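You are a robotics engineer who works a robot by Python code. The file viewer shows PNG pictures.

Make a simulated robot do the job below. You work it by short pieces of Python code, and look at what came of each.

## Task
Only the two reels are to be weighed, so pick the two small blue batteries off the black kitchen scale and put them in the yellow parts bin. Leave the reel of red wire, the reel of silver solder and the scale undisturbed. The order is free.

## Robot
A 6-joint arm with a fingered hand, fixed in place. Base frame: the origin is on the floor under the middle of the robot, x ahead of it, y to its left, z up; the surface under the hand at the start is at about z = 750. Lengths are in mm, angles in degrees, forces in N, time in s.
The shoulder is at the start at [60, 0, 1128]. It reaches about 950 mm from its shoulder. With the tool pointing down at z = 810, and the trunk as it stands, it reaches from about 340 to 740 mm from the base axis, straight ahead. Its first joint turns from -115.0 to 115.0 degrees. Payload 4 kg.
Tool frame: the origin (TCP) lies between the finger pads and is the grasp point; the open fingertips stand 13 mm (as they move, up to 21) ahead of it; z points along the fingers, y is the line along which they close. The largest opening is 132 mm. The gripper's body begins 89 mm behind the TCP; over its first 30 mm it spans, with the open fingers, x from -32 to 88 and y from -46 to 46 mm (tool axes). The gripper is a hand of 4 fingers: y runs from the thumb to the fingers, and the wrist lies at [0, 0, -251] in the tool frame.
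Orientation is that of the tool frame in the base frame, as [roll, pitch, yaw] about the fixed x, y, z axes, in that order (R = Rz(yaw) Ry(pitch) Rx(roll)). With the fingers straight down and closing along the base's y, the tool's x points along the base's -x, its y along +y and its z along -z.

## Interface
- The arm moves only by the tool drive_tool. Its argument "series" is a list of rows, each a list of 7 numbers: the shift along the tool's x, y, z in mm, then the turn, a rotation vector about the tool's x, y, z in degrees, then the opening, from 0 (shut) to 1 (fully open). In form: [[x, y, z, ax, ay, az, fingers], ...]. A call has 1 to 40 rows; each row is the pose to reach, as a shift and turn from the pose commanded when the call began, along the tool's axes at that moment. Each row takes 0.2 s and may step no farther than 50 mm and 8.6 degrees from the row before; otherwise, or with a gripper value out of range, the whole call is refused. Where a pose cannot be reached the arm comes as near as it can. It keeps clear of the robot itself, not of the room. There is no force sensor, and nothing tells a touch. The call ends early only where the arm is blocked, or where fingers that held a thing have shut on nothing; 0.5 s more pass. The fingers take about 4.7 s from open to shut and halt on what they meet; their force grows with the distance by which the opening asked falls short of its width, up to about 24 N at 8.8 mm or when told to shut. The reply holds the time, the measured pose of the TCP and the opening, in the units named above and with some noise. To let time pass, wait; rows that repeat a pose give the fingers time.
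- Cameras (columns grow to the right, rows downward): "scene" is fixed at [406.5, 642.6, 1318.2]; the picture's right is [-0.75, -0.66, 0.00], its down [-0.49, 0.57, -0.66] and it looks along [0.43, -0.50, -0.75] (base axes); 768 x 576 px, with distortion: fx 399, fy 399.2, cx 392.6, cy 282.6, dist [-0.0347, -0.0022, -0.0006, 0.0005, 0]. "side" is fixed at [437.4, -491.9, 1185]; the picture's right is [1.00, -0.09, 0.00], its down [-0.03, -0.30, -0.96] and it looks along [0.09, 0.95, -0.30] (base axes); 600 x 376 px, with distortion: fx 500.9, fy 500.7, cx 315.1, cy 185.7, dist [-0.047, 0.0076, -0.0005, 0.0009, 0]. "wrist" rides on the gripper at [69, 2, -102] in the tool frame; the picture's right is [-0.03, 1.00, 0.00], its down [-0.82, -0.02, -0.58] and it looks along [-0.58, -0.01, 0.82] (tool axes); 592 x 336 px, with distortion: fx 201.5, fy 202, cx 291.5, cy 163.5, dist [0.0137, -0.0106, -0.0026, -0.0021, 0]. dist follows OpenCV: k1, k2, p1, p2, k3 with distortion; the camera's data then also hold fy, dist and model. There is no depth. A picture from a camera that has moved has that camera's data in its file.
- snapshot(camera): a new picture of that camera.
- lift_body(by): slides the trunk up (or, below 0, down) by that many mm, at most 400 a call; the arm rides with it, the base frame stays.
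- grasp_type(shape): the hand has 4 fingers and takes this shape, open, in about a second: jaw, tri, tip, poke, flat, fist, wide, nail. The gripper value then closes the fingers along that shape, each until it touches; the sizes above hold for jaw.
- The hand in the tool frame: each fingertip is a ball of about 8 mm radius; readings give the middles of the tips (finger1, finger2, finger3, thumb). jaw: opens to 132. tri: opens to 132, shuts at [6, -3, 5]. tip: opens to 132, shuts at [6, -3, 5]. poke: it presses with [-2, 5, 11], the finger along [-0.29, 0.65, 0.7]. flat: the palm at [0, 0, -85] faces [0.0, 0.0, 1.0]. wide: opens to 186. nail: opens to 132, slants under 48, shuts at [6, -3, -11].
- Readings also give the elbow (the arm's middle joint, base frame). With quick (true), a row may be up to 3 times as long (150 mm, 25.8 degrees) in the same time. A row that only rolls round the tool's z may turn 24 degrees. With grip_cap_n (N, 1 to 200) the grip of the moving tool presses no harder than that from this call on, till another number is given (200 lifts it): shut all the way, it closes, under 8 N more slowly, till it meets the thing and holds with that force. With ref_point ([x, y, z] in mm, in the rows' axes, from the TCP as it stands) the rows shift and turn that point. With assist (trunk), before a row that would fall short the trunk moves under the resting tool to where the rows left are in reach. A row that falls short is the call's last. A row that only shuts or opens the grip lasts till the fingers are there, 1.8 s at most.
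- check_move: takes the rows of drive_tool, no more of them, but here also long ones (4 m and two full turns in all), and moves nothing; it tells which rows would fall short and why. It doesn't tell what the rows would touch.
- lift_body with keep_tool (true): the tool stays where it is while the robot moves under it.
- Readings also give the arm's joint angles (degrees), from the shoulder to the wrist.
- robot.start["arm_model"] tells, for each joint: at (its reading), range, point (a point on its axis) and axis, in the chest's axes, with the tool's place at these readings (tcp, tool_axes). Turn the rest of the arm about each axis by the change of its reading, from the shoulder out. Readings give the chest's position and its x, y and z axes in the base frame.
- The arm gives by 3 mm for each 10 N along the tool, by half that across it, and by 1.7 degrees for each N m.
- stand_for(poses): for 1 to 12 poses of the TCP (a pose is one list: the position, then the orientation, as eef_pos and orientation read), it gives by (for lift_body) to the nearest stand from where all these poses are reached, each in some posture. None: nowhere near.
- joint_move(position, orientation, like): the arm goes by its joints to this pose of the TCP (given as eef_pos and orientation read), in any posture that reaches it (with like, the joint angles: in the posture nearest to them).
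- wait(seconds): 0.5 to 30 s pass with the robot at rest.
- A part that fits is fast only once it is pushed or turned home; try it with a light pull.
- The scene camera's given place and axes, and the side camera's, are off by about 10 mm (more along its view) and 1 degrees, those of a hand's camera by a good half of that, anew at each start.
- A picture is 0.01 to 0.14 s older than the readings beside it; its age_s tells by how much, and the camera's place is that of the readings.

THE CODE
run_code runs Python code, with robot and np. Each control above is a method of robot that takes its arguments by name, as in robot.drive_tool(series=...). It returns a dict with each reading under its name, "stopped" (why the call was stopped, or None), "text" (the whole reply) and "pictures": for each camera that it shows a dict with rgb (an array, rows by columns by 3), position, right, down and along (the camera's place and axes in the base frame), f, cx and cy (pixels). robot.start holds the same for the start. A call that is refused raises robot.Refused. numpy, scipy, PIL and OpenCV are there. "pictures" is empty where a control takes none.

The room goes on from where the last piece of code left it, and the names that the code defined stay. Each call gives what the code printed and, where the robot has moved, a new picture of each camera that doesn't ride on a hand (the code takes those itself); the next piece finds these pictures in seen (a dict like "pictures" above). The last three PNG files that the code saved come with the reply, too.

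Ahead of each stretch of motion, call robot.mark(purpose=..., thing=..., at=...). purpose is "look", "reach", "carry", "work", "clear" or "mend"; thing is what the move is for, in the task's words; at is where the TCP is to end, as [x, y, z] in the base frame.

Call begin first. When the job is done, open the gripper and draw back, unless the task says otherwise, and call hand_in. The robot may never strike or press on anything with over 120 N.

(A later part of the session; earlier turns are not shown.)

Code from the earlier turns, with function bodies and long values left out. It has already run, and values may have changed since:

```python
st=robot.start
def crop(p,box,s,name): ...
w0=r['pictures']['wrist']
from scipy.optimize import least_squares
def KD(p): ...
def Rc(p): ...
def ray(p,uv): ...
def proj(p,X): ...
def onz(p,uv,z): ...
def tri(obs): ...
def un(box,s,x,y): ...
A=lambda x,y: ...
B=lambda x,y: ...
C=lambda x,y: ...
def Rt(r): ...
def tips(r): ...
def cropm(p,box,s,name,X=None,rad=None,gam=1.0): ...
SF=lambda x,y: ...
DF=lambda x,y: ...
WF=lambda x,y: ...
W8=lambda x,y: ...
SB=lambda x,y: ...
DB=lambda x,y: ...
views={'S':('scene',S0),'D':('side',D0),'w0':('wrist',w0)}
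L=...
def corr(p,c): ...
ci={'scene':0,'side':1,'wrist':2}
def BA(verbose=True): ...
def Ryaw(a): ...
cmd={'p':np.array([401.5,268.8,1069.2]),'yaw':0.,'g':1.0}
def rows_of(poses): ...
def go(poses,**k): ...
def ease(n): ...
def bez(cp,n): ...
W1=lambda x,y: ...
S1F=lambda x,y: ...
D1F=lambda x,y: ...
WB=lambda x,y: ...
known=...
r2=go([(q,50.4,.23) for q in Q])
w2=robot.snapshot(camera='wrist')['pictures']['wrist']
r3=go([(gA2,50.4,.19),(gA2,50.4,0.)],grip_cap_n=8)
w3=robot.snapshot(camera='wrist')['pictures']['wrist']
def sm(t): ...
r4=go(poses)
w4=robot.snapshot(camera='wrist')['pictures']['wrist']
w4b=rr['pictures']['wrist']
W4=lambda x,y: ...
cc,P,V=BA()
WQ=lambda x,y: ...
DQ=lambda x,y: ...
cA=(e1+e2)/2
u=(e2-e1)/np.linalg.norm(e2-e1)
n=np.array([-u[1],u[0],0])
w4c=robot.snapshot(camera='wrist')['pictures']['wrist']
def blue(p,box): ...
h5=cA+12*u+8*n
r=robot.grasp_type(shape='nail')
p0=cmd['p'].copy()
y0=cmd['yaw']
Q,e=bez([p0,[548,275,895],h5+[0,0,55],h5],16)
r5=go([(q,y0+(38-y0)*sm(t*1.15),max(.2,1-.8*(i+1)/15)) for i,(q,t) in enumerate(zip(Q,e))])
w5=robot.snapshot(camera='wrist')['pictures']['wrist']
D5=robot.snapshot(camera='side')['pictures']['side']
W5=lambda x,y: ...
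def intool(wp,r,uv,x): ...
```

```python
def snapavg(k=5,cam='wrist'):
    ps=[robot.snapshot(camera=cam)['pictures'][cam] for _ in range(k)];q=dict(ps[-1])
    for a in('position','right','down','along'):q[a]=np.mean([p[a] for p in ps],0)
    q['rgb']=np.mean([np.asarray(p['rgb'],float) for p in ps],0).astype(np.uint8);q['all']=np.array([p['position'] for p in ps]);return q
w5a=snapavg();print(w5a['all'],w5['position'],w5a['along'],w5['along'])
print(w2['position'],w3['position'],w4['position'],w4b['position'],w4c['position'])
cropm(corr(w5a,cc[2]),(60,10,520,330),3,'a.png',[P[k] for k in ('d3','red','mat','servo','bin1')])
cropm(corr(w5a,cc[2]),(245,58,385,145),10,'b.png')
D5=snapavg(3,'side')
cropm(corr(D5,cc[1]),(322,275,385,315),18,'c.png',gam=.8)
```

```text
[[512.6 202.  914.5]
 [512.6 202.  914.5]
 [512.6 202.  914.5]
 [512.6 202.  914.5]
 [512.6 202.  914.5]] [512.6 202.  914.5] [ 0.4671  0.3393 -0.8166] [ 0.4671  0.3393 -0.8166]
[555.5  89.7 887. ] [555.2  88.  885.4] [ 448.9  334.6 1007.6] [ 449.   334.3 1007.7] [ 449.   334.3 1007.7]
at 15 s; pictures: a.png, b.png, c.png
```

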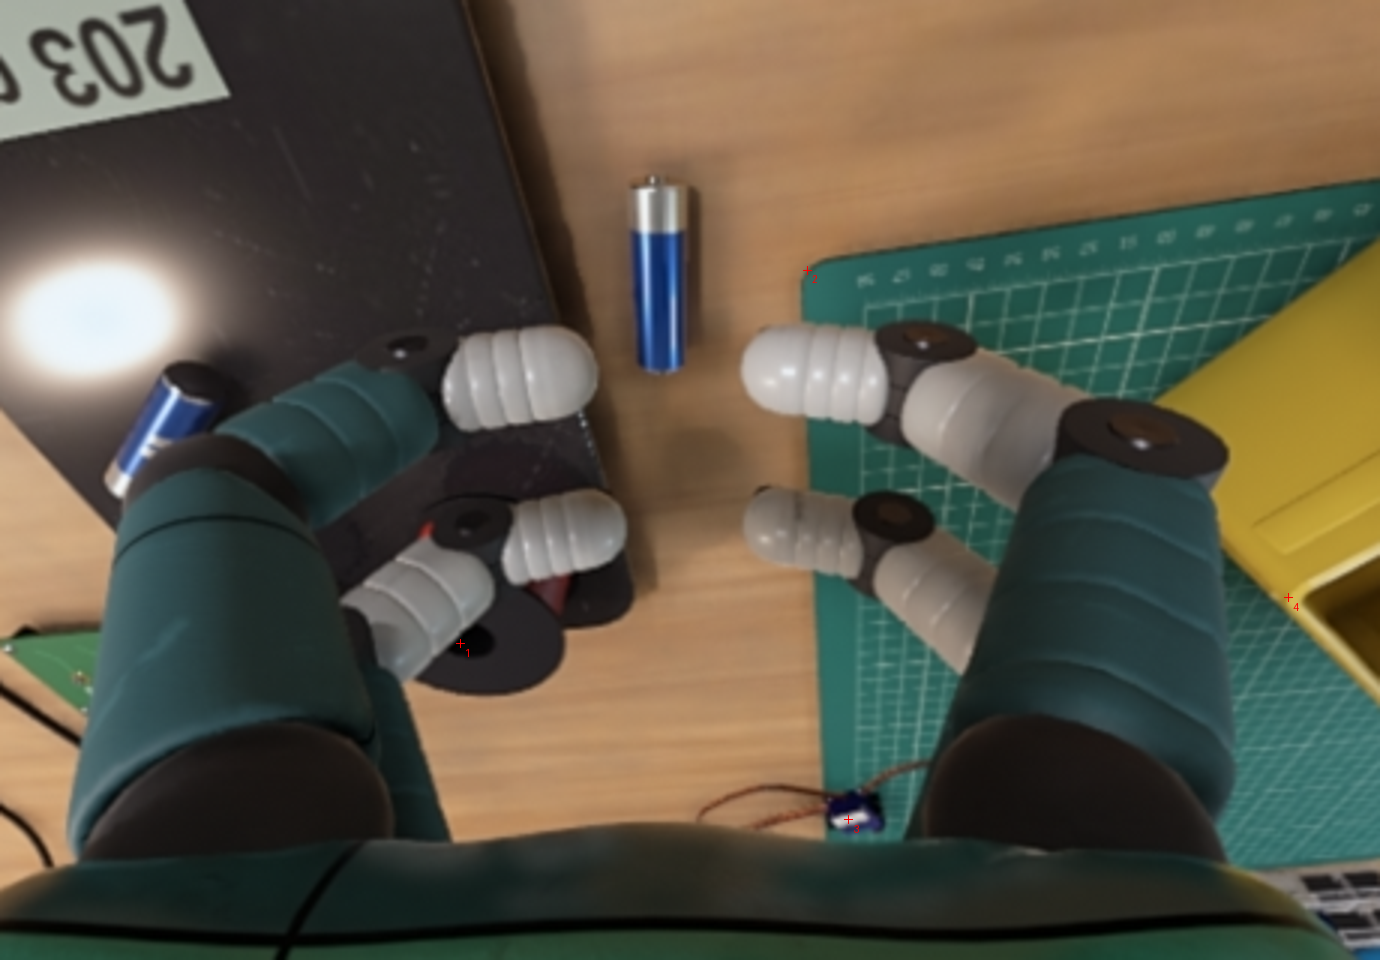

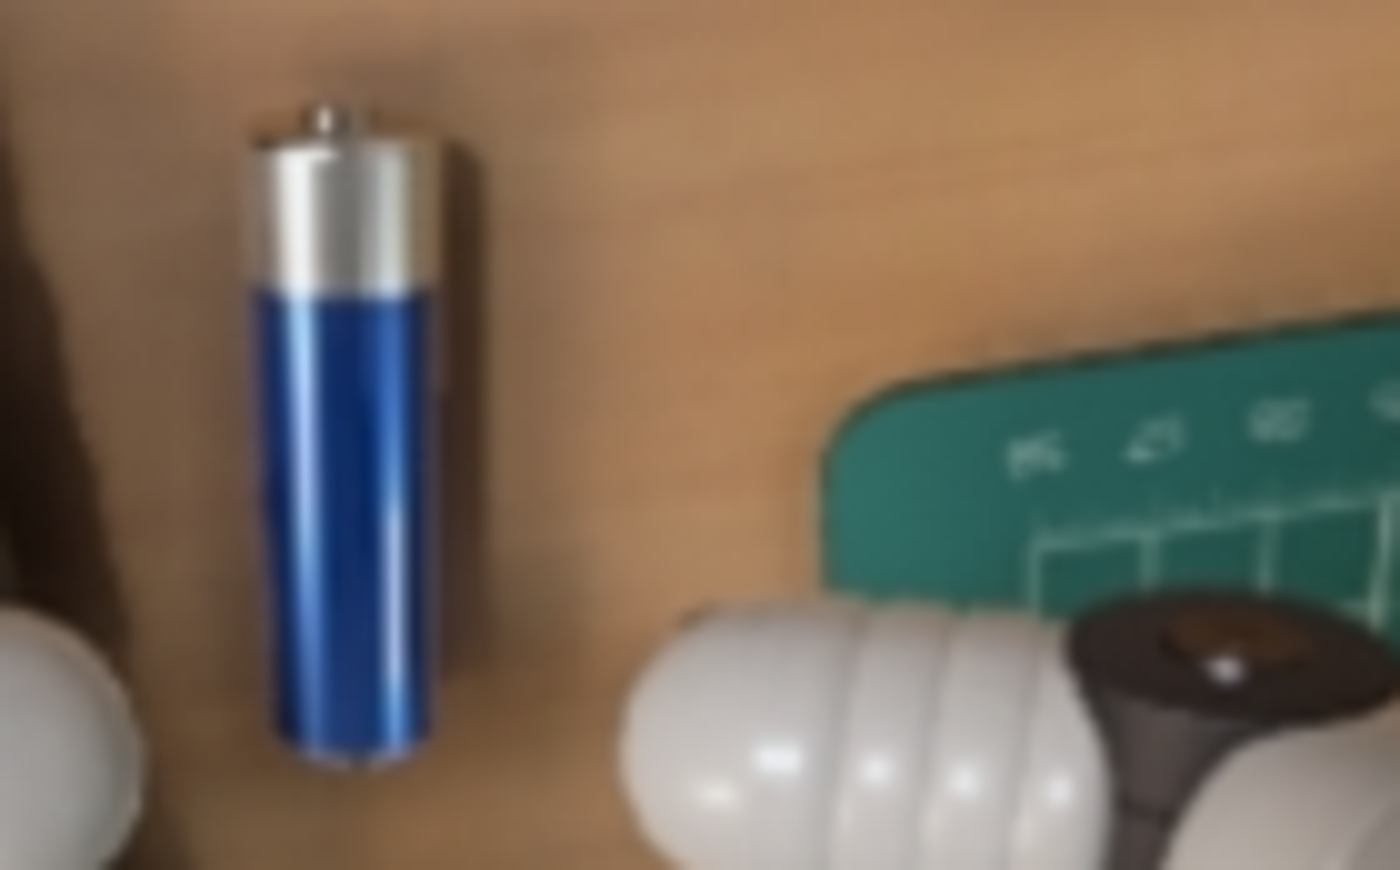

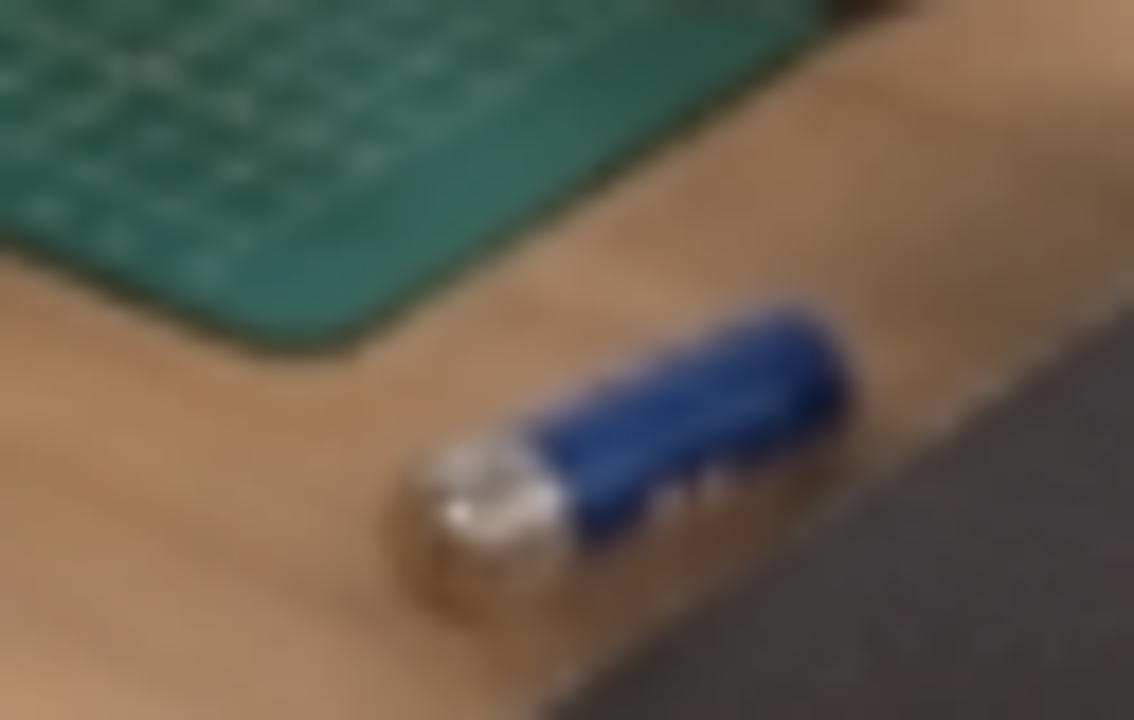

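```python
W5b=lambda x,y:un((245,58),10,x,y); D5b=lambda x,y:un((322,275),18,x,y)
views['w5']=('wrist',w5a)
L['red']['w5']=W5(470,640);L['bin1']['w5']=W5(1293,598);L['servo']['w5']=W5(852,819)
L['g0']={'w5':W5b(1037,545),'w4':WQ(1018,342),'w0':WF(751,276)}
L['g3']={'w5':W5b(1387,497),'w4':WQ(1165,232)}
L['g8']={'w5':W5(1158,266),'w4':W4(715,162)}
L['d4']={'w5':W5(231,96),'w4':un((70,50),6,257,380),'D':DQ(358,461)}
L['g0'].pop('w0'); L.pop('mat');zpri={}
def BA(verbose=True):
    names=list(L); X0=np.array([tri([(views[v][1],uv) for v,uv in L[n].items()])[0] for n in names])
    sig=np.array([[7,7,12,.8,.8,.8],[7,7,12,.8,.8,.8],[4,4,6,.5,.5,.5]])
    wv=[k for k in views if views[k][0]=='wrist'];nw=len(wv)*6;sw=np.array([.7,.7,.7,.15,.15,.15])
    def un_(x):
        c=x[:18].reshape(3,6);e=x[18:18+nw].reshape(-1,6);X=x[18+nw:].reshape(-1,3)
        V0={k:corr(p,c[ci[n]]) for k,(n,p) in views.items()};V=dict(V0)
        for k,ee in zip(wv,e):V[k]=corr(V0[k],ee)
        return c,e,X,V0,V
    def f(x):
        c,e,X,V0,V=un_(x);o=list((c/sig).ravel())+list((e/sw).ravel())
        for v,Pp,uv,s in known:o+=list((proj(V0[v],Pp)[0]-uv)/s)
        for n_,Pp in zip(names,X):
            for v,uv in L[n_].items(): o+=list((proj(V[v],Pp)[0]-uv)/.5)
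        return np.array(o)
    s=least_squares(f,np.r_[np.zeros(18+nw),X0.ravel()],loss='soft_l1',f_scale=2)
    c,e,X,V0,V=un_(s.x)
    sd=np.sqrt(np.diag(np.linalg.inv(s.jac.T@s.jac)))[18+nw:].reshape(-1,3)
    if verbose:
        print(c.round(2),s.cost);print(dict(zip(wv,e.round(2).tolist())))
        for n_,Pp,ee in zip(names,X,sd):print(n_,Pp.round(1),ee.round(1),{v:round(float(np.linalg.norm(proj(V[v],Pp)[0]-uv)),1) for v,uv in L[n_].items()})
    return c,dict(zip(names,X)),V
cc,P,V=BA()
print(np.linalg.norm(P['g8']-P['g0']),np.linalg.norm(P['g3']-P['g0']))
for zb in (750,751.5):
    a=onz(V['w5'],W5b(340,148),zb+14.3);b=onz(V['w5'],W5b(356,768),zb+14.3);nub=onz(V['w5'],W5b(335,106),zb+8)
    print(zb,a.round(1),b.round(1),nub.round(1),np.linalg.norm(b-a),np.degrees(np.arctan2(*(b-a)[1::-1])))
    print([onz(V['w5'],W5b(*uv),zb+7.15).round(1) for uv in[(250,305),(438,305),(273,720),(436,720)]])
    print(onz(V['w4'],WQ(622,392),zb+7.15).round(1),onz(V['w4'],WQ(778,592),zb+7.15).round(1),onz(V['D'],D5b(555,490),zb+7.15).round(1))
```

```text
[[-1.82 -2.63  3.35 -0.01 -0.52 -0.13]
 [-1.64 -1.99 -7.11 -0.21 -0.53  0.17]
 [ 2.35  5.2  -4.22 -0.15  0.22 -0.08]] 18.27960741934125
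{'w0': [0.13, 0.09, 0.11, -0.05, 0.1, -0.04], 'w1': [0.19, 0.13, -0.12, -0.0, 0.04, -0.04], 'w2': [0.1, -0.53, 0.38, 0.09, 0.02, -0.02], 'w4': [0.09, 0.28, -0.33, 0.01, -0.05, 0.08], 'w5': [-0.69, 0.01, -0.14, -0.06, -0.13, -0.01]}
red [676.5 238.7 802.5] [0.7 0.7 0.8] {'S': 0.4, 'D': 0.1, 'w0': 0.4, 'w1': 0.2, 'w2': 0.2, 'w5': 0.6}
silver [736.7 178.5 794.6] [0.9 1.  1. ] {'S': 0.1, 'D': 0.1, 'w0': 0.2}
T [634.9  63.5 772.5] [0.6 0.6 0.8] {'S': 0.2, 'D': 0.2, 'w0': 0.2, 'w1': 0.1, 'w2': 0.0}
d1 [626.   89.1 770. ] [0.6 0.6 0.9] {'S': 0.3, 'D': 0.3, 'w0': 0.3, 'w1': 0.3, 'w2': 0.1}
d2 [609.3  71.9 769.1] [0.6 0.6 0.9] {'S': 0.4, 'D': 0.3, 'w0': 0.2, 'w1': 0.1, 'w2': 0.1}
d3 [566.1 114.6 769.6] [0.5 0.6 0.9] {'S': 0.2, 'D': 0.3, 'w0': 0.5, 'w1': 0.3, 'w2': 0.1}
bin1 [516.4 375.3 827.1] [0.7 0.7 0.9] {'S': 0.3, 'D': 0.5, 'w0': 0.7, 'w4': 0.4, 'w5': 0.2}
bin2 [416.1 378.1 828.1] [0.8 0.9 1.1] {'S': 0.3, 'D': 0.2, 'w0': 0.3}
bin3 [420.5 533.1 826.7] [1.1 1.2 1.5] {'S': 0.1, 'D': 0.4, 'w0': 0.2}
bin4 [521.2 528.6 827.6] [1.1 1.2 1.4] {'S': 0.2, 'D': 0.5, 'w4': 0.0}
h1 [494.5 446.1 761.6] [1.  0.9 1.7] {'S': 0.0, 'w0': 0.1, 'w4': 0.1}
h2 [489.3 420.9 762. ] [1.  0.9 1.8] {'S': 0.1, 'w0': 0.3, 'w4': 0.2}
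h3 [445.  446.1 761.5] [1.  1.  1.7] {'S': 0.0, 'w0': 0.1, 'w4': 0.0}
h4 [447.2 420.2 761.9] [0.9 0.9 1.7] {'S': 0.1, 'w0': 0.5, 'w4': 0.2}
bA [600.3 141.3 778.1] [0.7 0.9 0.9] {'S': 0.2, 'D': 0.1, 'w0': 0.1}
bB [681.  140.9 777.6] [0.7 0.7 0.9] {'S': 0.2, 'D': 0.2, 'w0': 0.3, 'w1': 0.2}
cap [991.7 524.  962.6] [2.  1.9 1.8] {'S': 0.0, 'D': 0.0}
servo [743.6 481.4 765. ] [1.4 1.2 1.5] {'S': 0.1, 'D': 0.1, 'w0': 0.3, 'w5': 0.1}
g0 [536.5 281.7 753.6] [0.7 0.8 1.5] {'w5': 0.0, 'w4': 0.1}
g3 [516.1 303.4 752.2] [0.7 0.8 1.4] {'w5': 0.3, 'w4': 0.4}
g8 [480.  339.1 752.1] [0.8 0.9 1.4] {'w5': 0.1, 'w4': 0.1}
d4 [582.7 131.5 769.7] [0.7 0.8 0.8] {'w5': 0.1, 'w4': 0.2, 'D': 0.3}
80.50042380280614 29.815320382686753
750 [544.2 215.  764.3] [584.2 244.  764.3] [543.3 213.5 758. ] 49.46467889453922 35.934945697195616
[array([559.2, 216.2, 757.2]), array([550.4, 228.1, 757.2]), array([588. , 237.2, 757.2]), array([579.3, 248.9, 757.2])]
[553.5 220.8 757.2] [584.3 242.3 757.2] [557.2 225.7 757.2]
751.5 [543.9 214.9 765.8] [583.5 243.7 765.8] [543.  213.4 759.5] 48.991354071687354 35.93494569719566
[array([558.8, 216.1, 758.6]), array([550. , 227.9, 758.6]), array([587.3, 236.9, 758.6]), array([578.7, 248.4, 758.6])]
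[552.9 221.5 758.6] [583.5 242.8 758.6] [556.8 223.2 758.6]
at 15 s; pictures: none, as the robot has not moved
```

```python
a=np.radians(36);u=np.array([np.cos(a),np.sin(a),0]);n=np.array([-u[1],u[0],0])
cA=np.array([563.6,229.0,0]);g6=cA+18*n;g6[2]=763.8
def trap(N,k=3):
    v=np.minimum(1,np.minimum(np.arange(1,N+1),np.arange(N,0,-1))/k);return np.cumsum(v)/v.sum()
p0=cmd['p'].copy();y0=cmd['yaw'];tt=np.r_[trap(13),np.ones(4)]
zz=[812,812,811.5,811,810,809,807.5,805.5,803,799.5,795,790,784,777.5,771,766,763.8]
poses=[([*(p0+(g6-p0)*t)[:2],z],y0+(-54-y0)*t,max(.485,1-.515*(i+1)/11)) for i,(t,z) in enumerate(zip(tt,zz))]
print(robot.check_move(series=rows_of(poses))['text'])
robot.mark(purpose='mend',thing='small blue battery that slipped onto the bench',at=g6.round(1).tolist())
r=robot.grasp_type(shape='jaw')
r6=go(poses)
w6=robot.snapshot(camera='wrist')['pictures']['wrist']
D6=robot.snapshot(camera='side')['pictures']['side'];S6=robot.snapshot(camera='scene')['pictures']['scene']
cropm(corr(w6,cc[2]),(160,70,420,240),5,'a.png',tips(r6))
cropm(corr(D6,cc[1]),(305,240,405,330),11,'b.png',tips(r6))
cropm(corr(S6,cc[0]),(445,275,545,355),10,'c.png',tips(r6))
```

```text
every row is in reach
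fingertips at the last pose, as now bent (base frame): [[558.0, 269.0, 776.0], [580.0, 240.0, 776.0], [548.0, 218.0, 776.0], [525.0, 245.0, 774.0]]
time_s: 20.1
eef_pos: [554.1, 242.9, 763.7]
orientation: [179.9, 0.1, 126.0]
width: 63.6
shape: jaw
fingertips: [[17.7, 40.0, 4.4], [-18.3, 39.8, 4.2], [-18.3, -39.9, 5.1], [17.9, -40.0, 5.4]]
joint angles: [-26.3, 65.0, 0.0, 85.4, -0.4, 29.4, -9.4]
elbow: [391.8, 163.8, 1257.6]
joints allow a turn about the tool's z of: [180.0, -160.0]
trunk travel left (down, up): [-835.0, 155.0]
chest position: [0.8, 0.2, 1128.5]
chest axes: [[1.0, 0.0, 0.0001], [0.0, 1.0, 0.0001], [-0.0001, -0.0001, 1.0]]
stopped: None
at 20 s; pictures: scene, side, a.png, b.png, c.png
```

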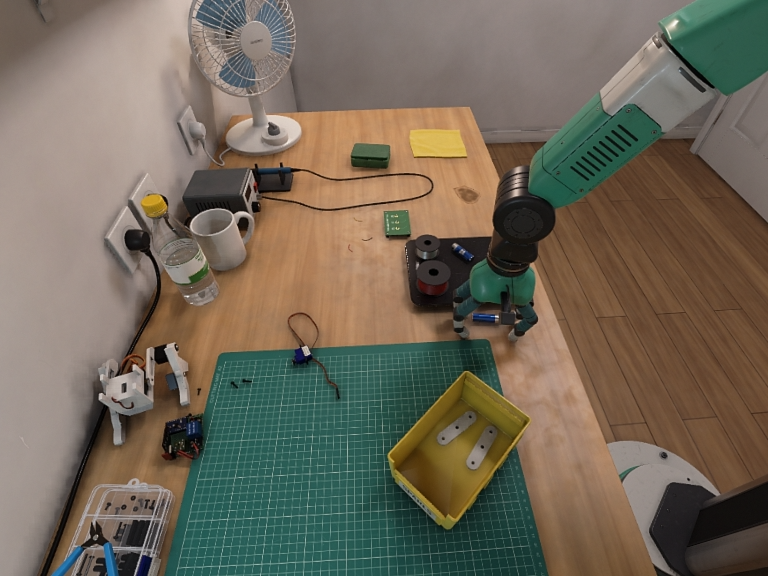

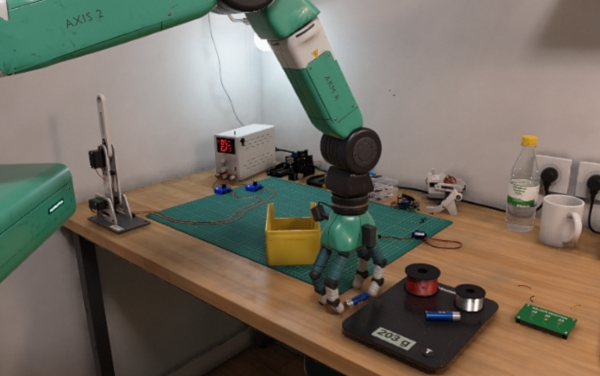

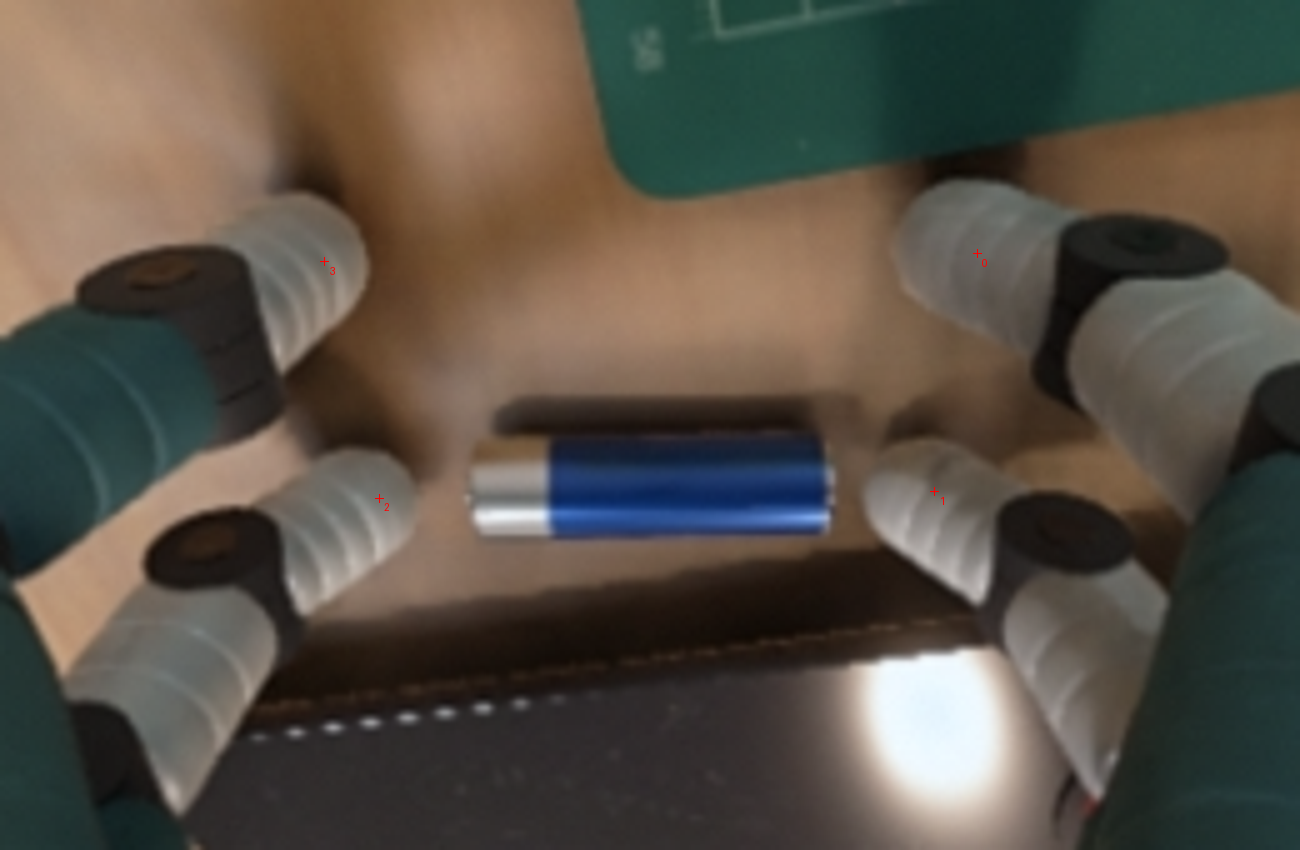

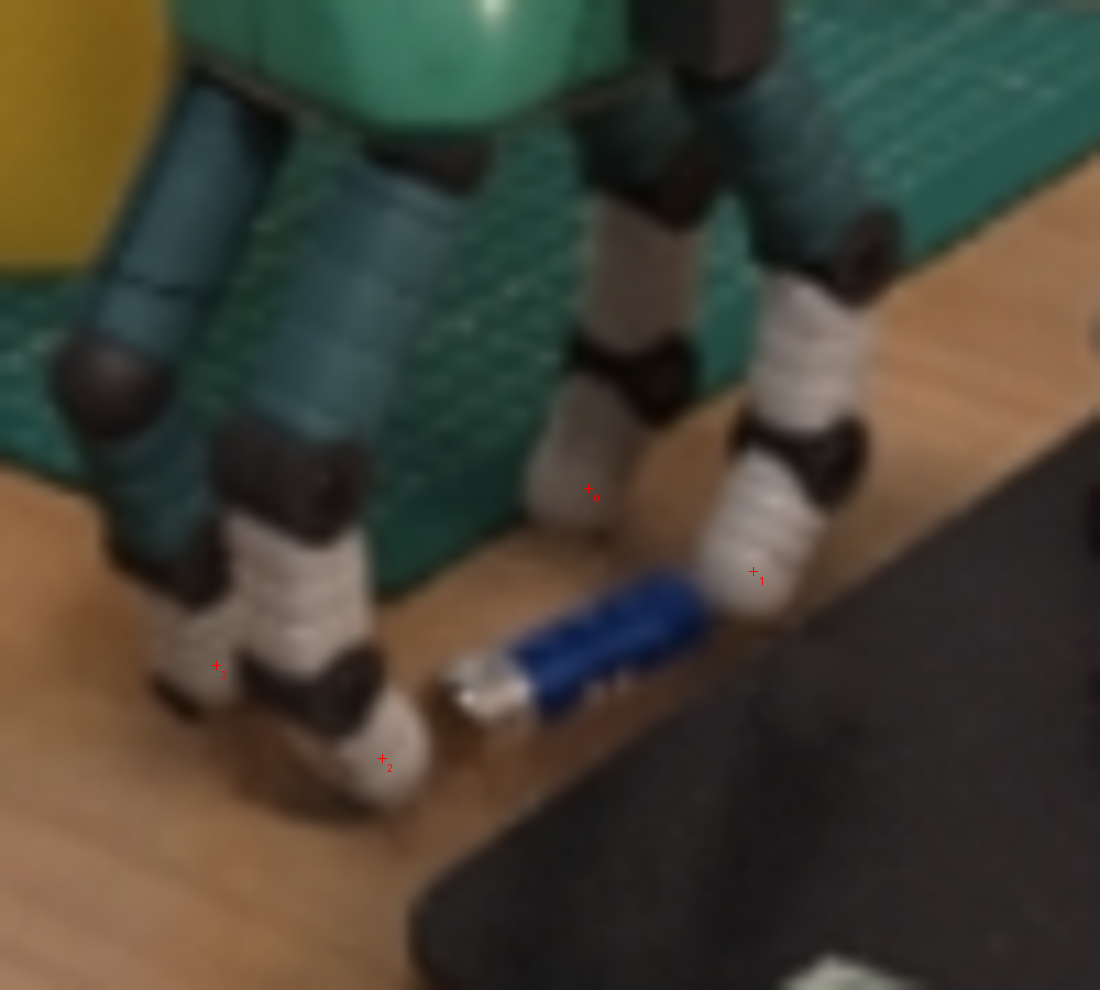

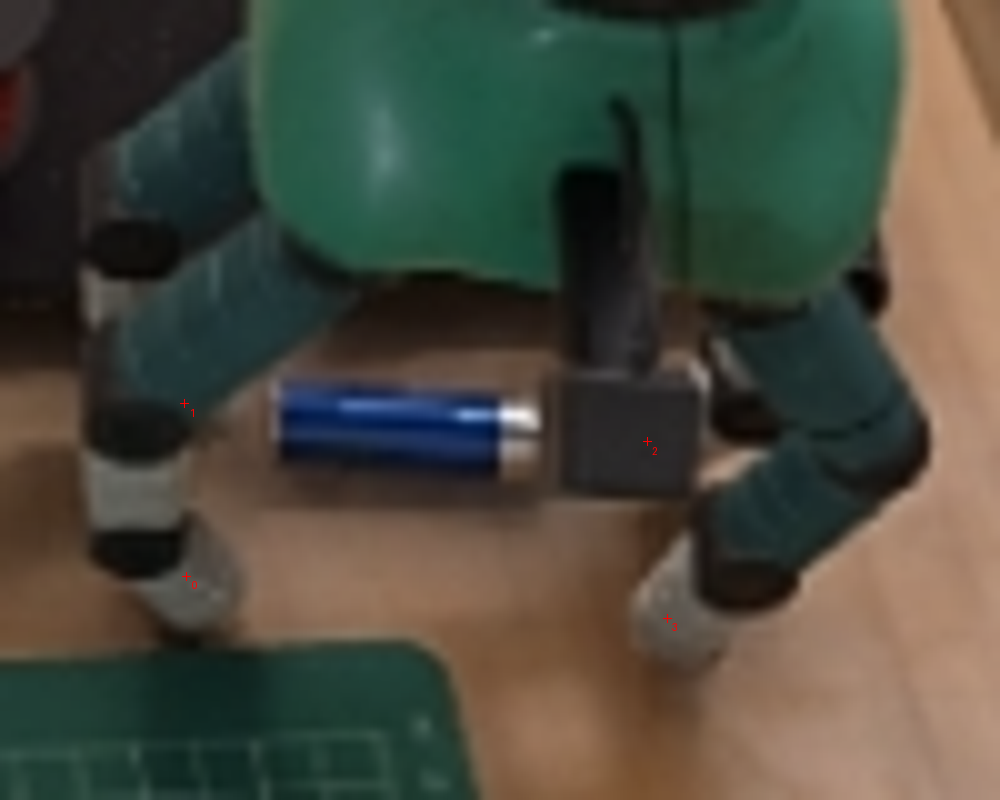

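```python
g7=g6+1.0*u+0.5*n+[0,0,-.3]
robot.mark(purpose='mend',thing='small blue battery that slipped onto the bench',at=g7.round(1).tolist())
r7=go([(g7,-54,.44),(g7,-54,.30)],grip_cap_n=8)
w7=robot.snapshot(camera='wrist')['pictures']['wrist']
D7=robot.snapshot(camera='side')['pictures']['side']
cropm(corr(w7,cc[2]),(160,70,420,240),5,'a.png')
cropm(corr(D7,cc[1]),(305,240,405,330),11,'b.png')
```

```text
time_s: 21.6
eef_pos: [553.6, 243.4, 765.6]
orientation: [179.9, 0.2, 126.0]
width: 39.9
shape: jaw
fingertips: [[17.9, 27.0, 5.2], [-19.0, 30.8, 6.0], [-17.8, -30.4, 5.5], [18.7, -27.5, 4.5]]
joint angles: [-26.4, 65.1, 0.0, 85.2, -0.6, 29.6, -9.1]
elbow: [391.8, 163.8, 1257.6]
joints allow a turn about the tool's z of: [180.0, -160.0]
trunk travel left (down, up): [-835.0, 155.0]
chest position: [0.6, 0.2, 1128.5]
chest axes: [[1.0, 0.0, 0.0003], [0.0, 1.0, 0.0001], [-0.0003, -0.0001, 1.0]]
stopped: None
at 22 s; pictures: scene, side, a.png, b.png
```

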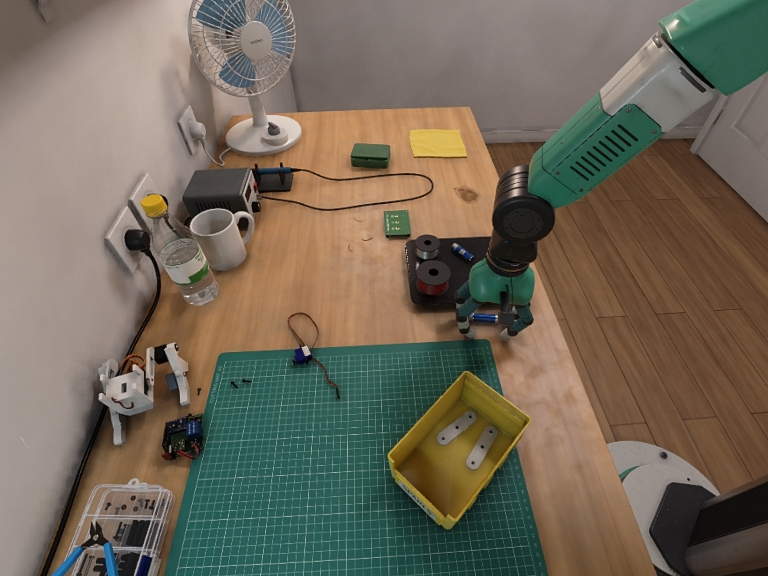

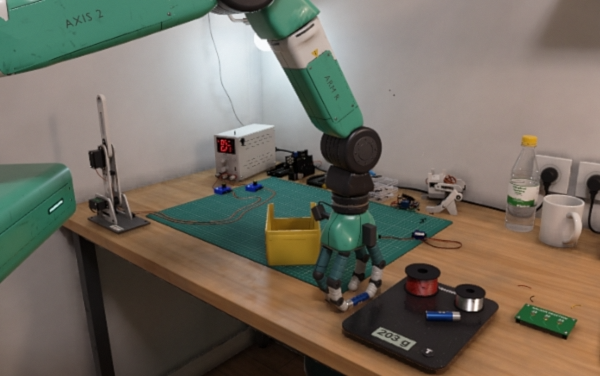

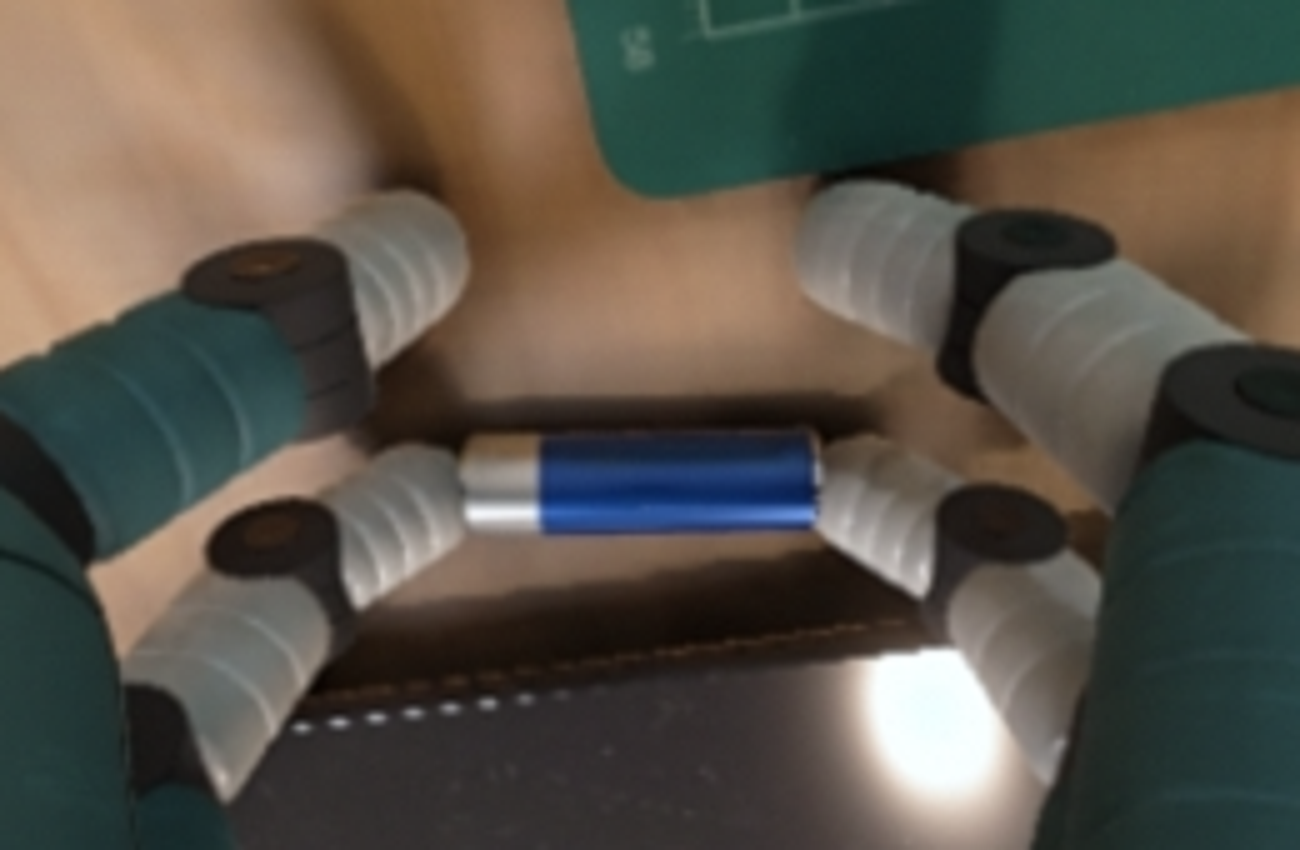

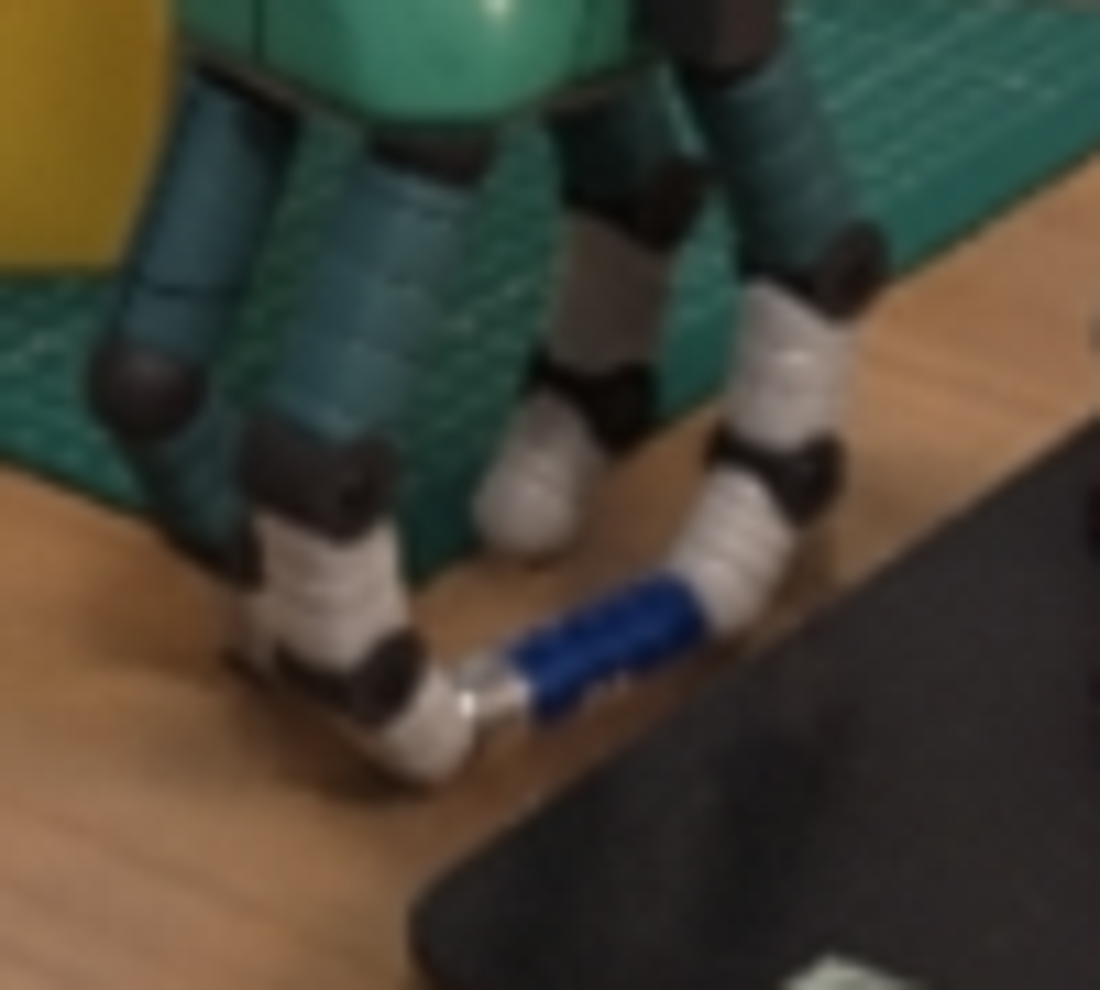

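```python
robot.mark(purpose='carry',thing='small blue battery, to the yellow parts bin',at=[481,461,775])
r8=go([(g7+[0,0,z]+n*z*.15,-54,.30) for z in (4,12,20,28,34)])
w8=robot.snapshot(camera='wrist')['pictures']['wrist']
D8=robot.snapshot(camera='side')['pictures']['side']
print(blue(w7,(250,145,335,195)),blue(w8,(250,145,335,195)))
cropm(corr(w8,cc[2]),(160,70,420,240),5,'a.png')
cropm(corr(D8,cc[1]),(305,225,405,315),11,'b.png')
```

```text
time_s: 23.1
eef_pos: [550.4, 248.3, 796.3]
orientation: [179.9, 0.1, 126.0]
width: 39.5
shape: jaw
fingertips: [[18.1, 27.3, 4.6], [-19.0, 30.8, 6.0], [-18.2, -30.2, 6.1], [18.7, -27.5, 4.5]]
joint angles: [-26.9, 61.0, 0.0, 87.2, -0.3, 31.7, -8.8]
elbow: [381.5, 162.8, 1284.2]
joints allow a turn about the tool's z of: [180.0, -160.0]
trunk travel left (down, up): [-835.0, 155.0]
chest position: [0.9, 0.3, 1128.4]
chest axes: [[1.0, 0.0, 0.0], [0.0, 1.0, 0.0], [0.0, 0.0, 1.0]]
stopped: None
(np.float64(294.96153846153845), np.float64(168.2468982630273)) (np.float64(294.9453125), np.float64(167.84151785714286))
at 23 s; pictures: scene, side, a.png, b.png
```

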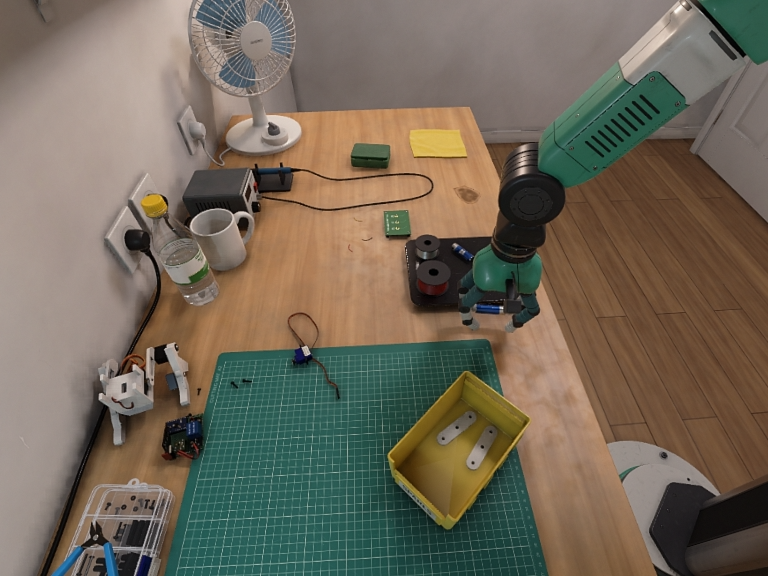

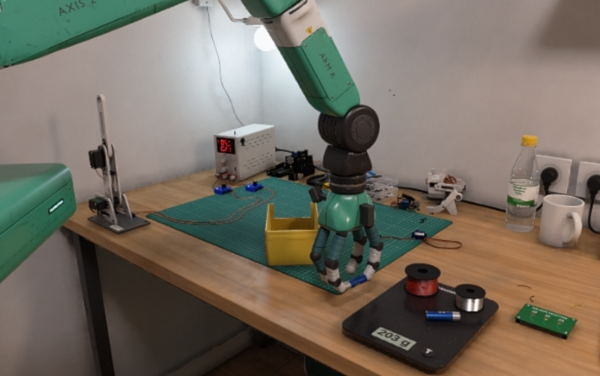

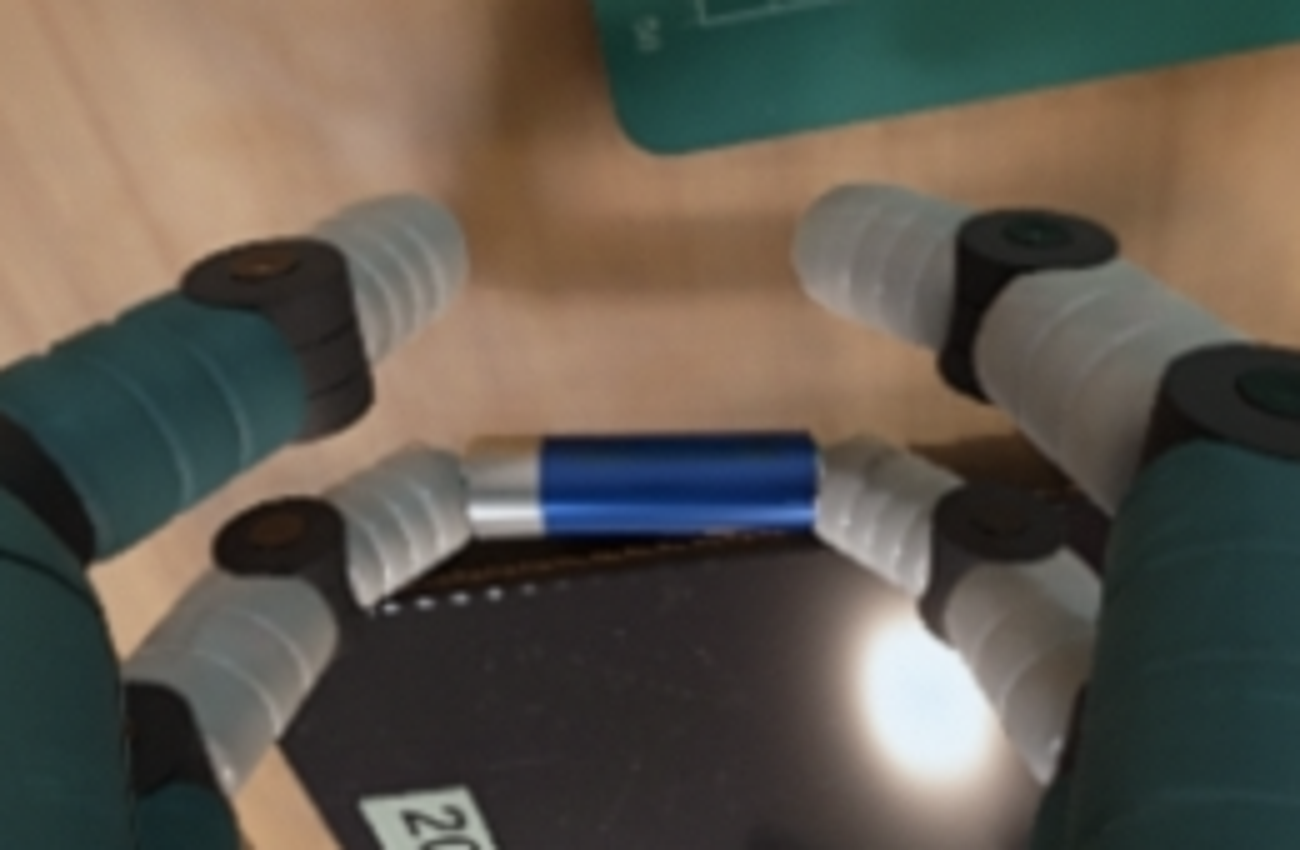

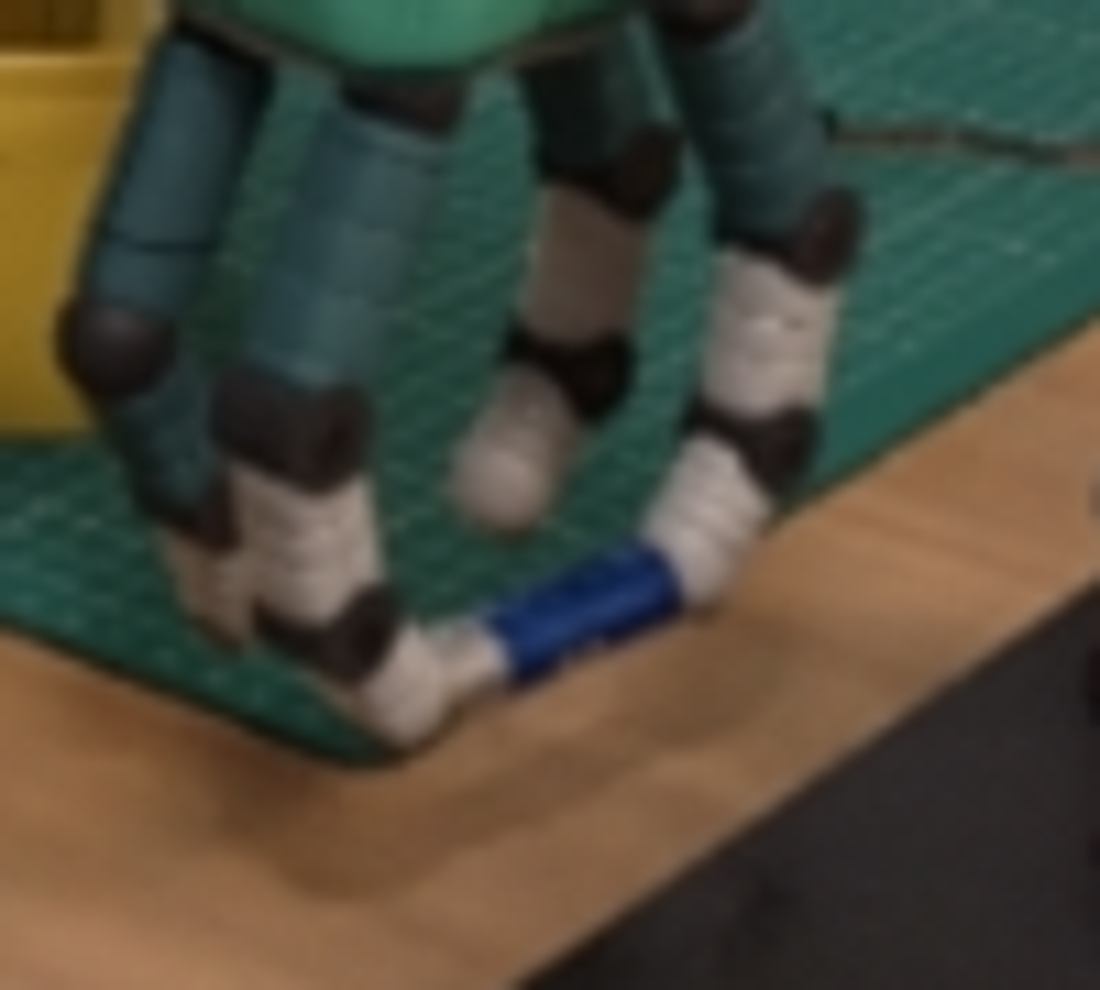

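```python
hb=np.array([480.5,460.,852.]);p0=cmd['p'].copy()
Q,e=bez([p0,p0+[-5,10,85],[520,330,900],hb+[6,-25,50],hb+[0,0,30],hb],16)
poses=[(q,-54+(54-1.8)*sm(t/.9),.30) for q,t in zip(Q,e)]
print(np.c_[Q,[p[1] for p in poses]].round(1))
assert all(q[2]>851 for q in Q if q[1]>295)
robot.mark(purpose='carry',thing='small blue battery, to the yellow parts bin',at=[480.5,460,776])
r9=go(poses)
w9=robot.snapshot(camera='wrist')['pictures']['wrist']
D9=robot.snapshot(camera='side')['pictures']['side'];S9=robot.snapshot(camera='scene')['pictures']['scene']
print(blue(w9,(250,145,335,195)))
cropm(corr(w9,cc[2]),(60,0,520,300),3,'a.png',[P[k] for k in('bin1','bin2','bin3','bin4','h1','h2','h3','h4')])
cropm(corr(D9,cc[1]),(245,130,355,275),7,'b.png',tips(r9))
cropm(corr(S9,cc[0]),(375,355,565,545),5,'c.png',tips(r9))
```

```text
[[550.3 249.1 800.7 -54. ]
 [549.6 250.7 809.6 -53.7]
 [548.  254.7 823.  -52.5]
 [544.9 262.6 839.1 -49.8]
 [540.  276.  855.4 -45.4]
 [533.5 294.7 869.2 -39.2]
 [525.8 317.1 879.5 -31.7]
 [517.6 341.5 886.2 -23.6]
 [509.3 366.6 889.9 -15.9]
 [501.4 391.2 890.6  -9.4]
 [494.1 414.1 888.6  -4.8]
 [488.  434.2 883.6  -2.4]
 [483.4 449.6 875.   -1.8]
 [481.1 457.9 864.   -1.8]
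 [480.5 459.9 855.2  -1.8]
 [480.5 460.  852.   -1.8]]
time_s: 26.8
eef_pos: [480.6, 461.0, 851.3]
orientation: [179.9, 0.4, 177.8]
width: 39.3
shape: jaw
fingertips: [[18.1, 27.3, 4.6], [-18.3, 29.7, 4.3], [-18.2, -30.2, 6.1], [18.7, -27.5, 4.5]]
joint angles: [-47.7, 64.1, 0.0, 65.4, -0.4, 50.2, -39.9]
elbow: [306.5, 272.3, 1263.8]
joints allow a turn about the tool's z of: [210.0, -130.0]
trunk travel left (down, up): [-835.0, 155.0]
chest position: [0.9, 0.2, 1128.4]
chest axes: [[1.0, 0.0, 0.0], [0.0, 1.0, 0.0001], [0.0, -0.0001, 1.0]]
stopped: None
(np.float64(294.30788804071244), np.float64(167.82569974554707))
at 27 s; pictures: scene, side, a.png, b.png, c.png
```

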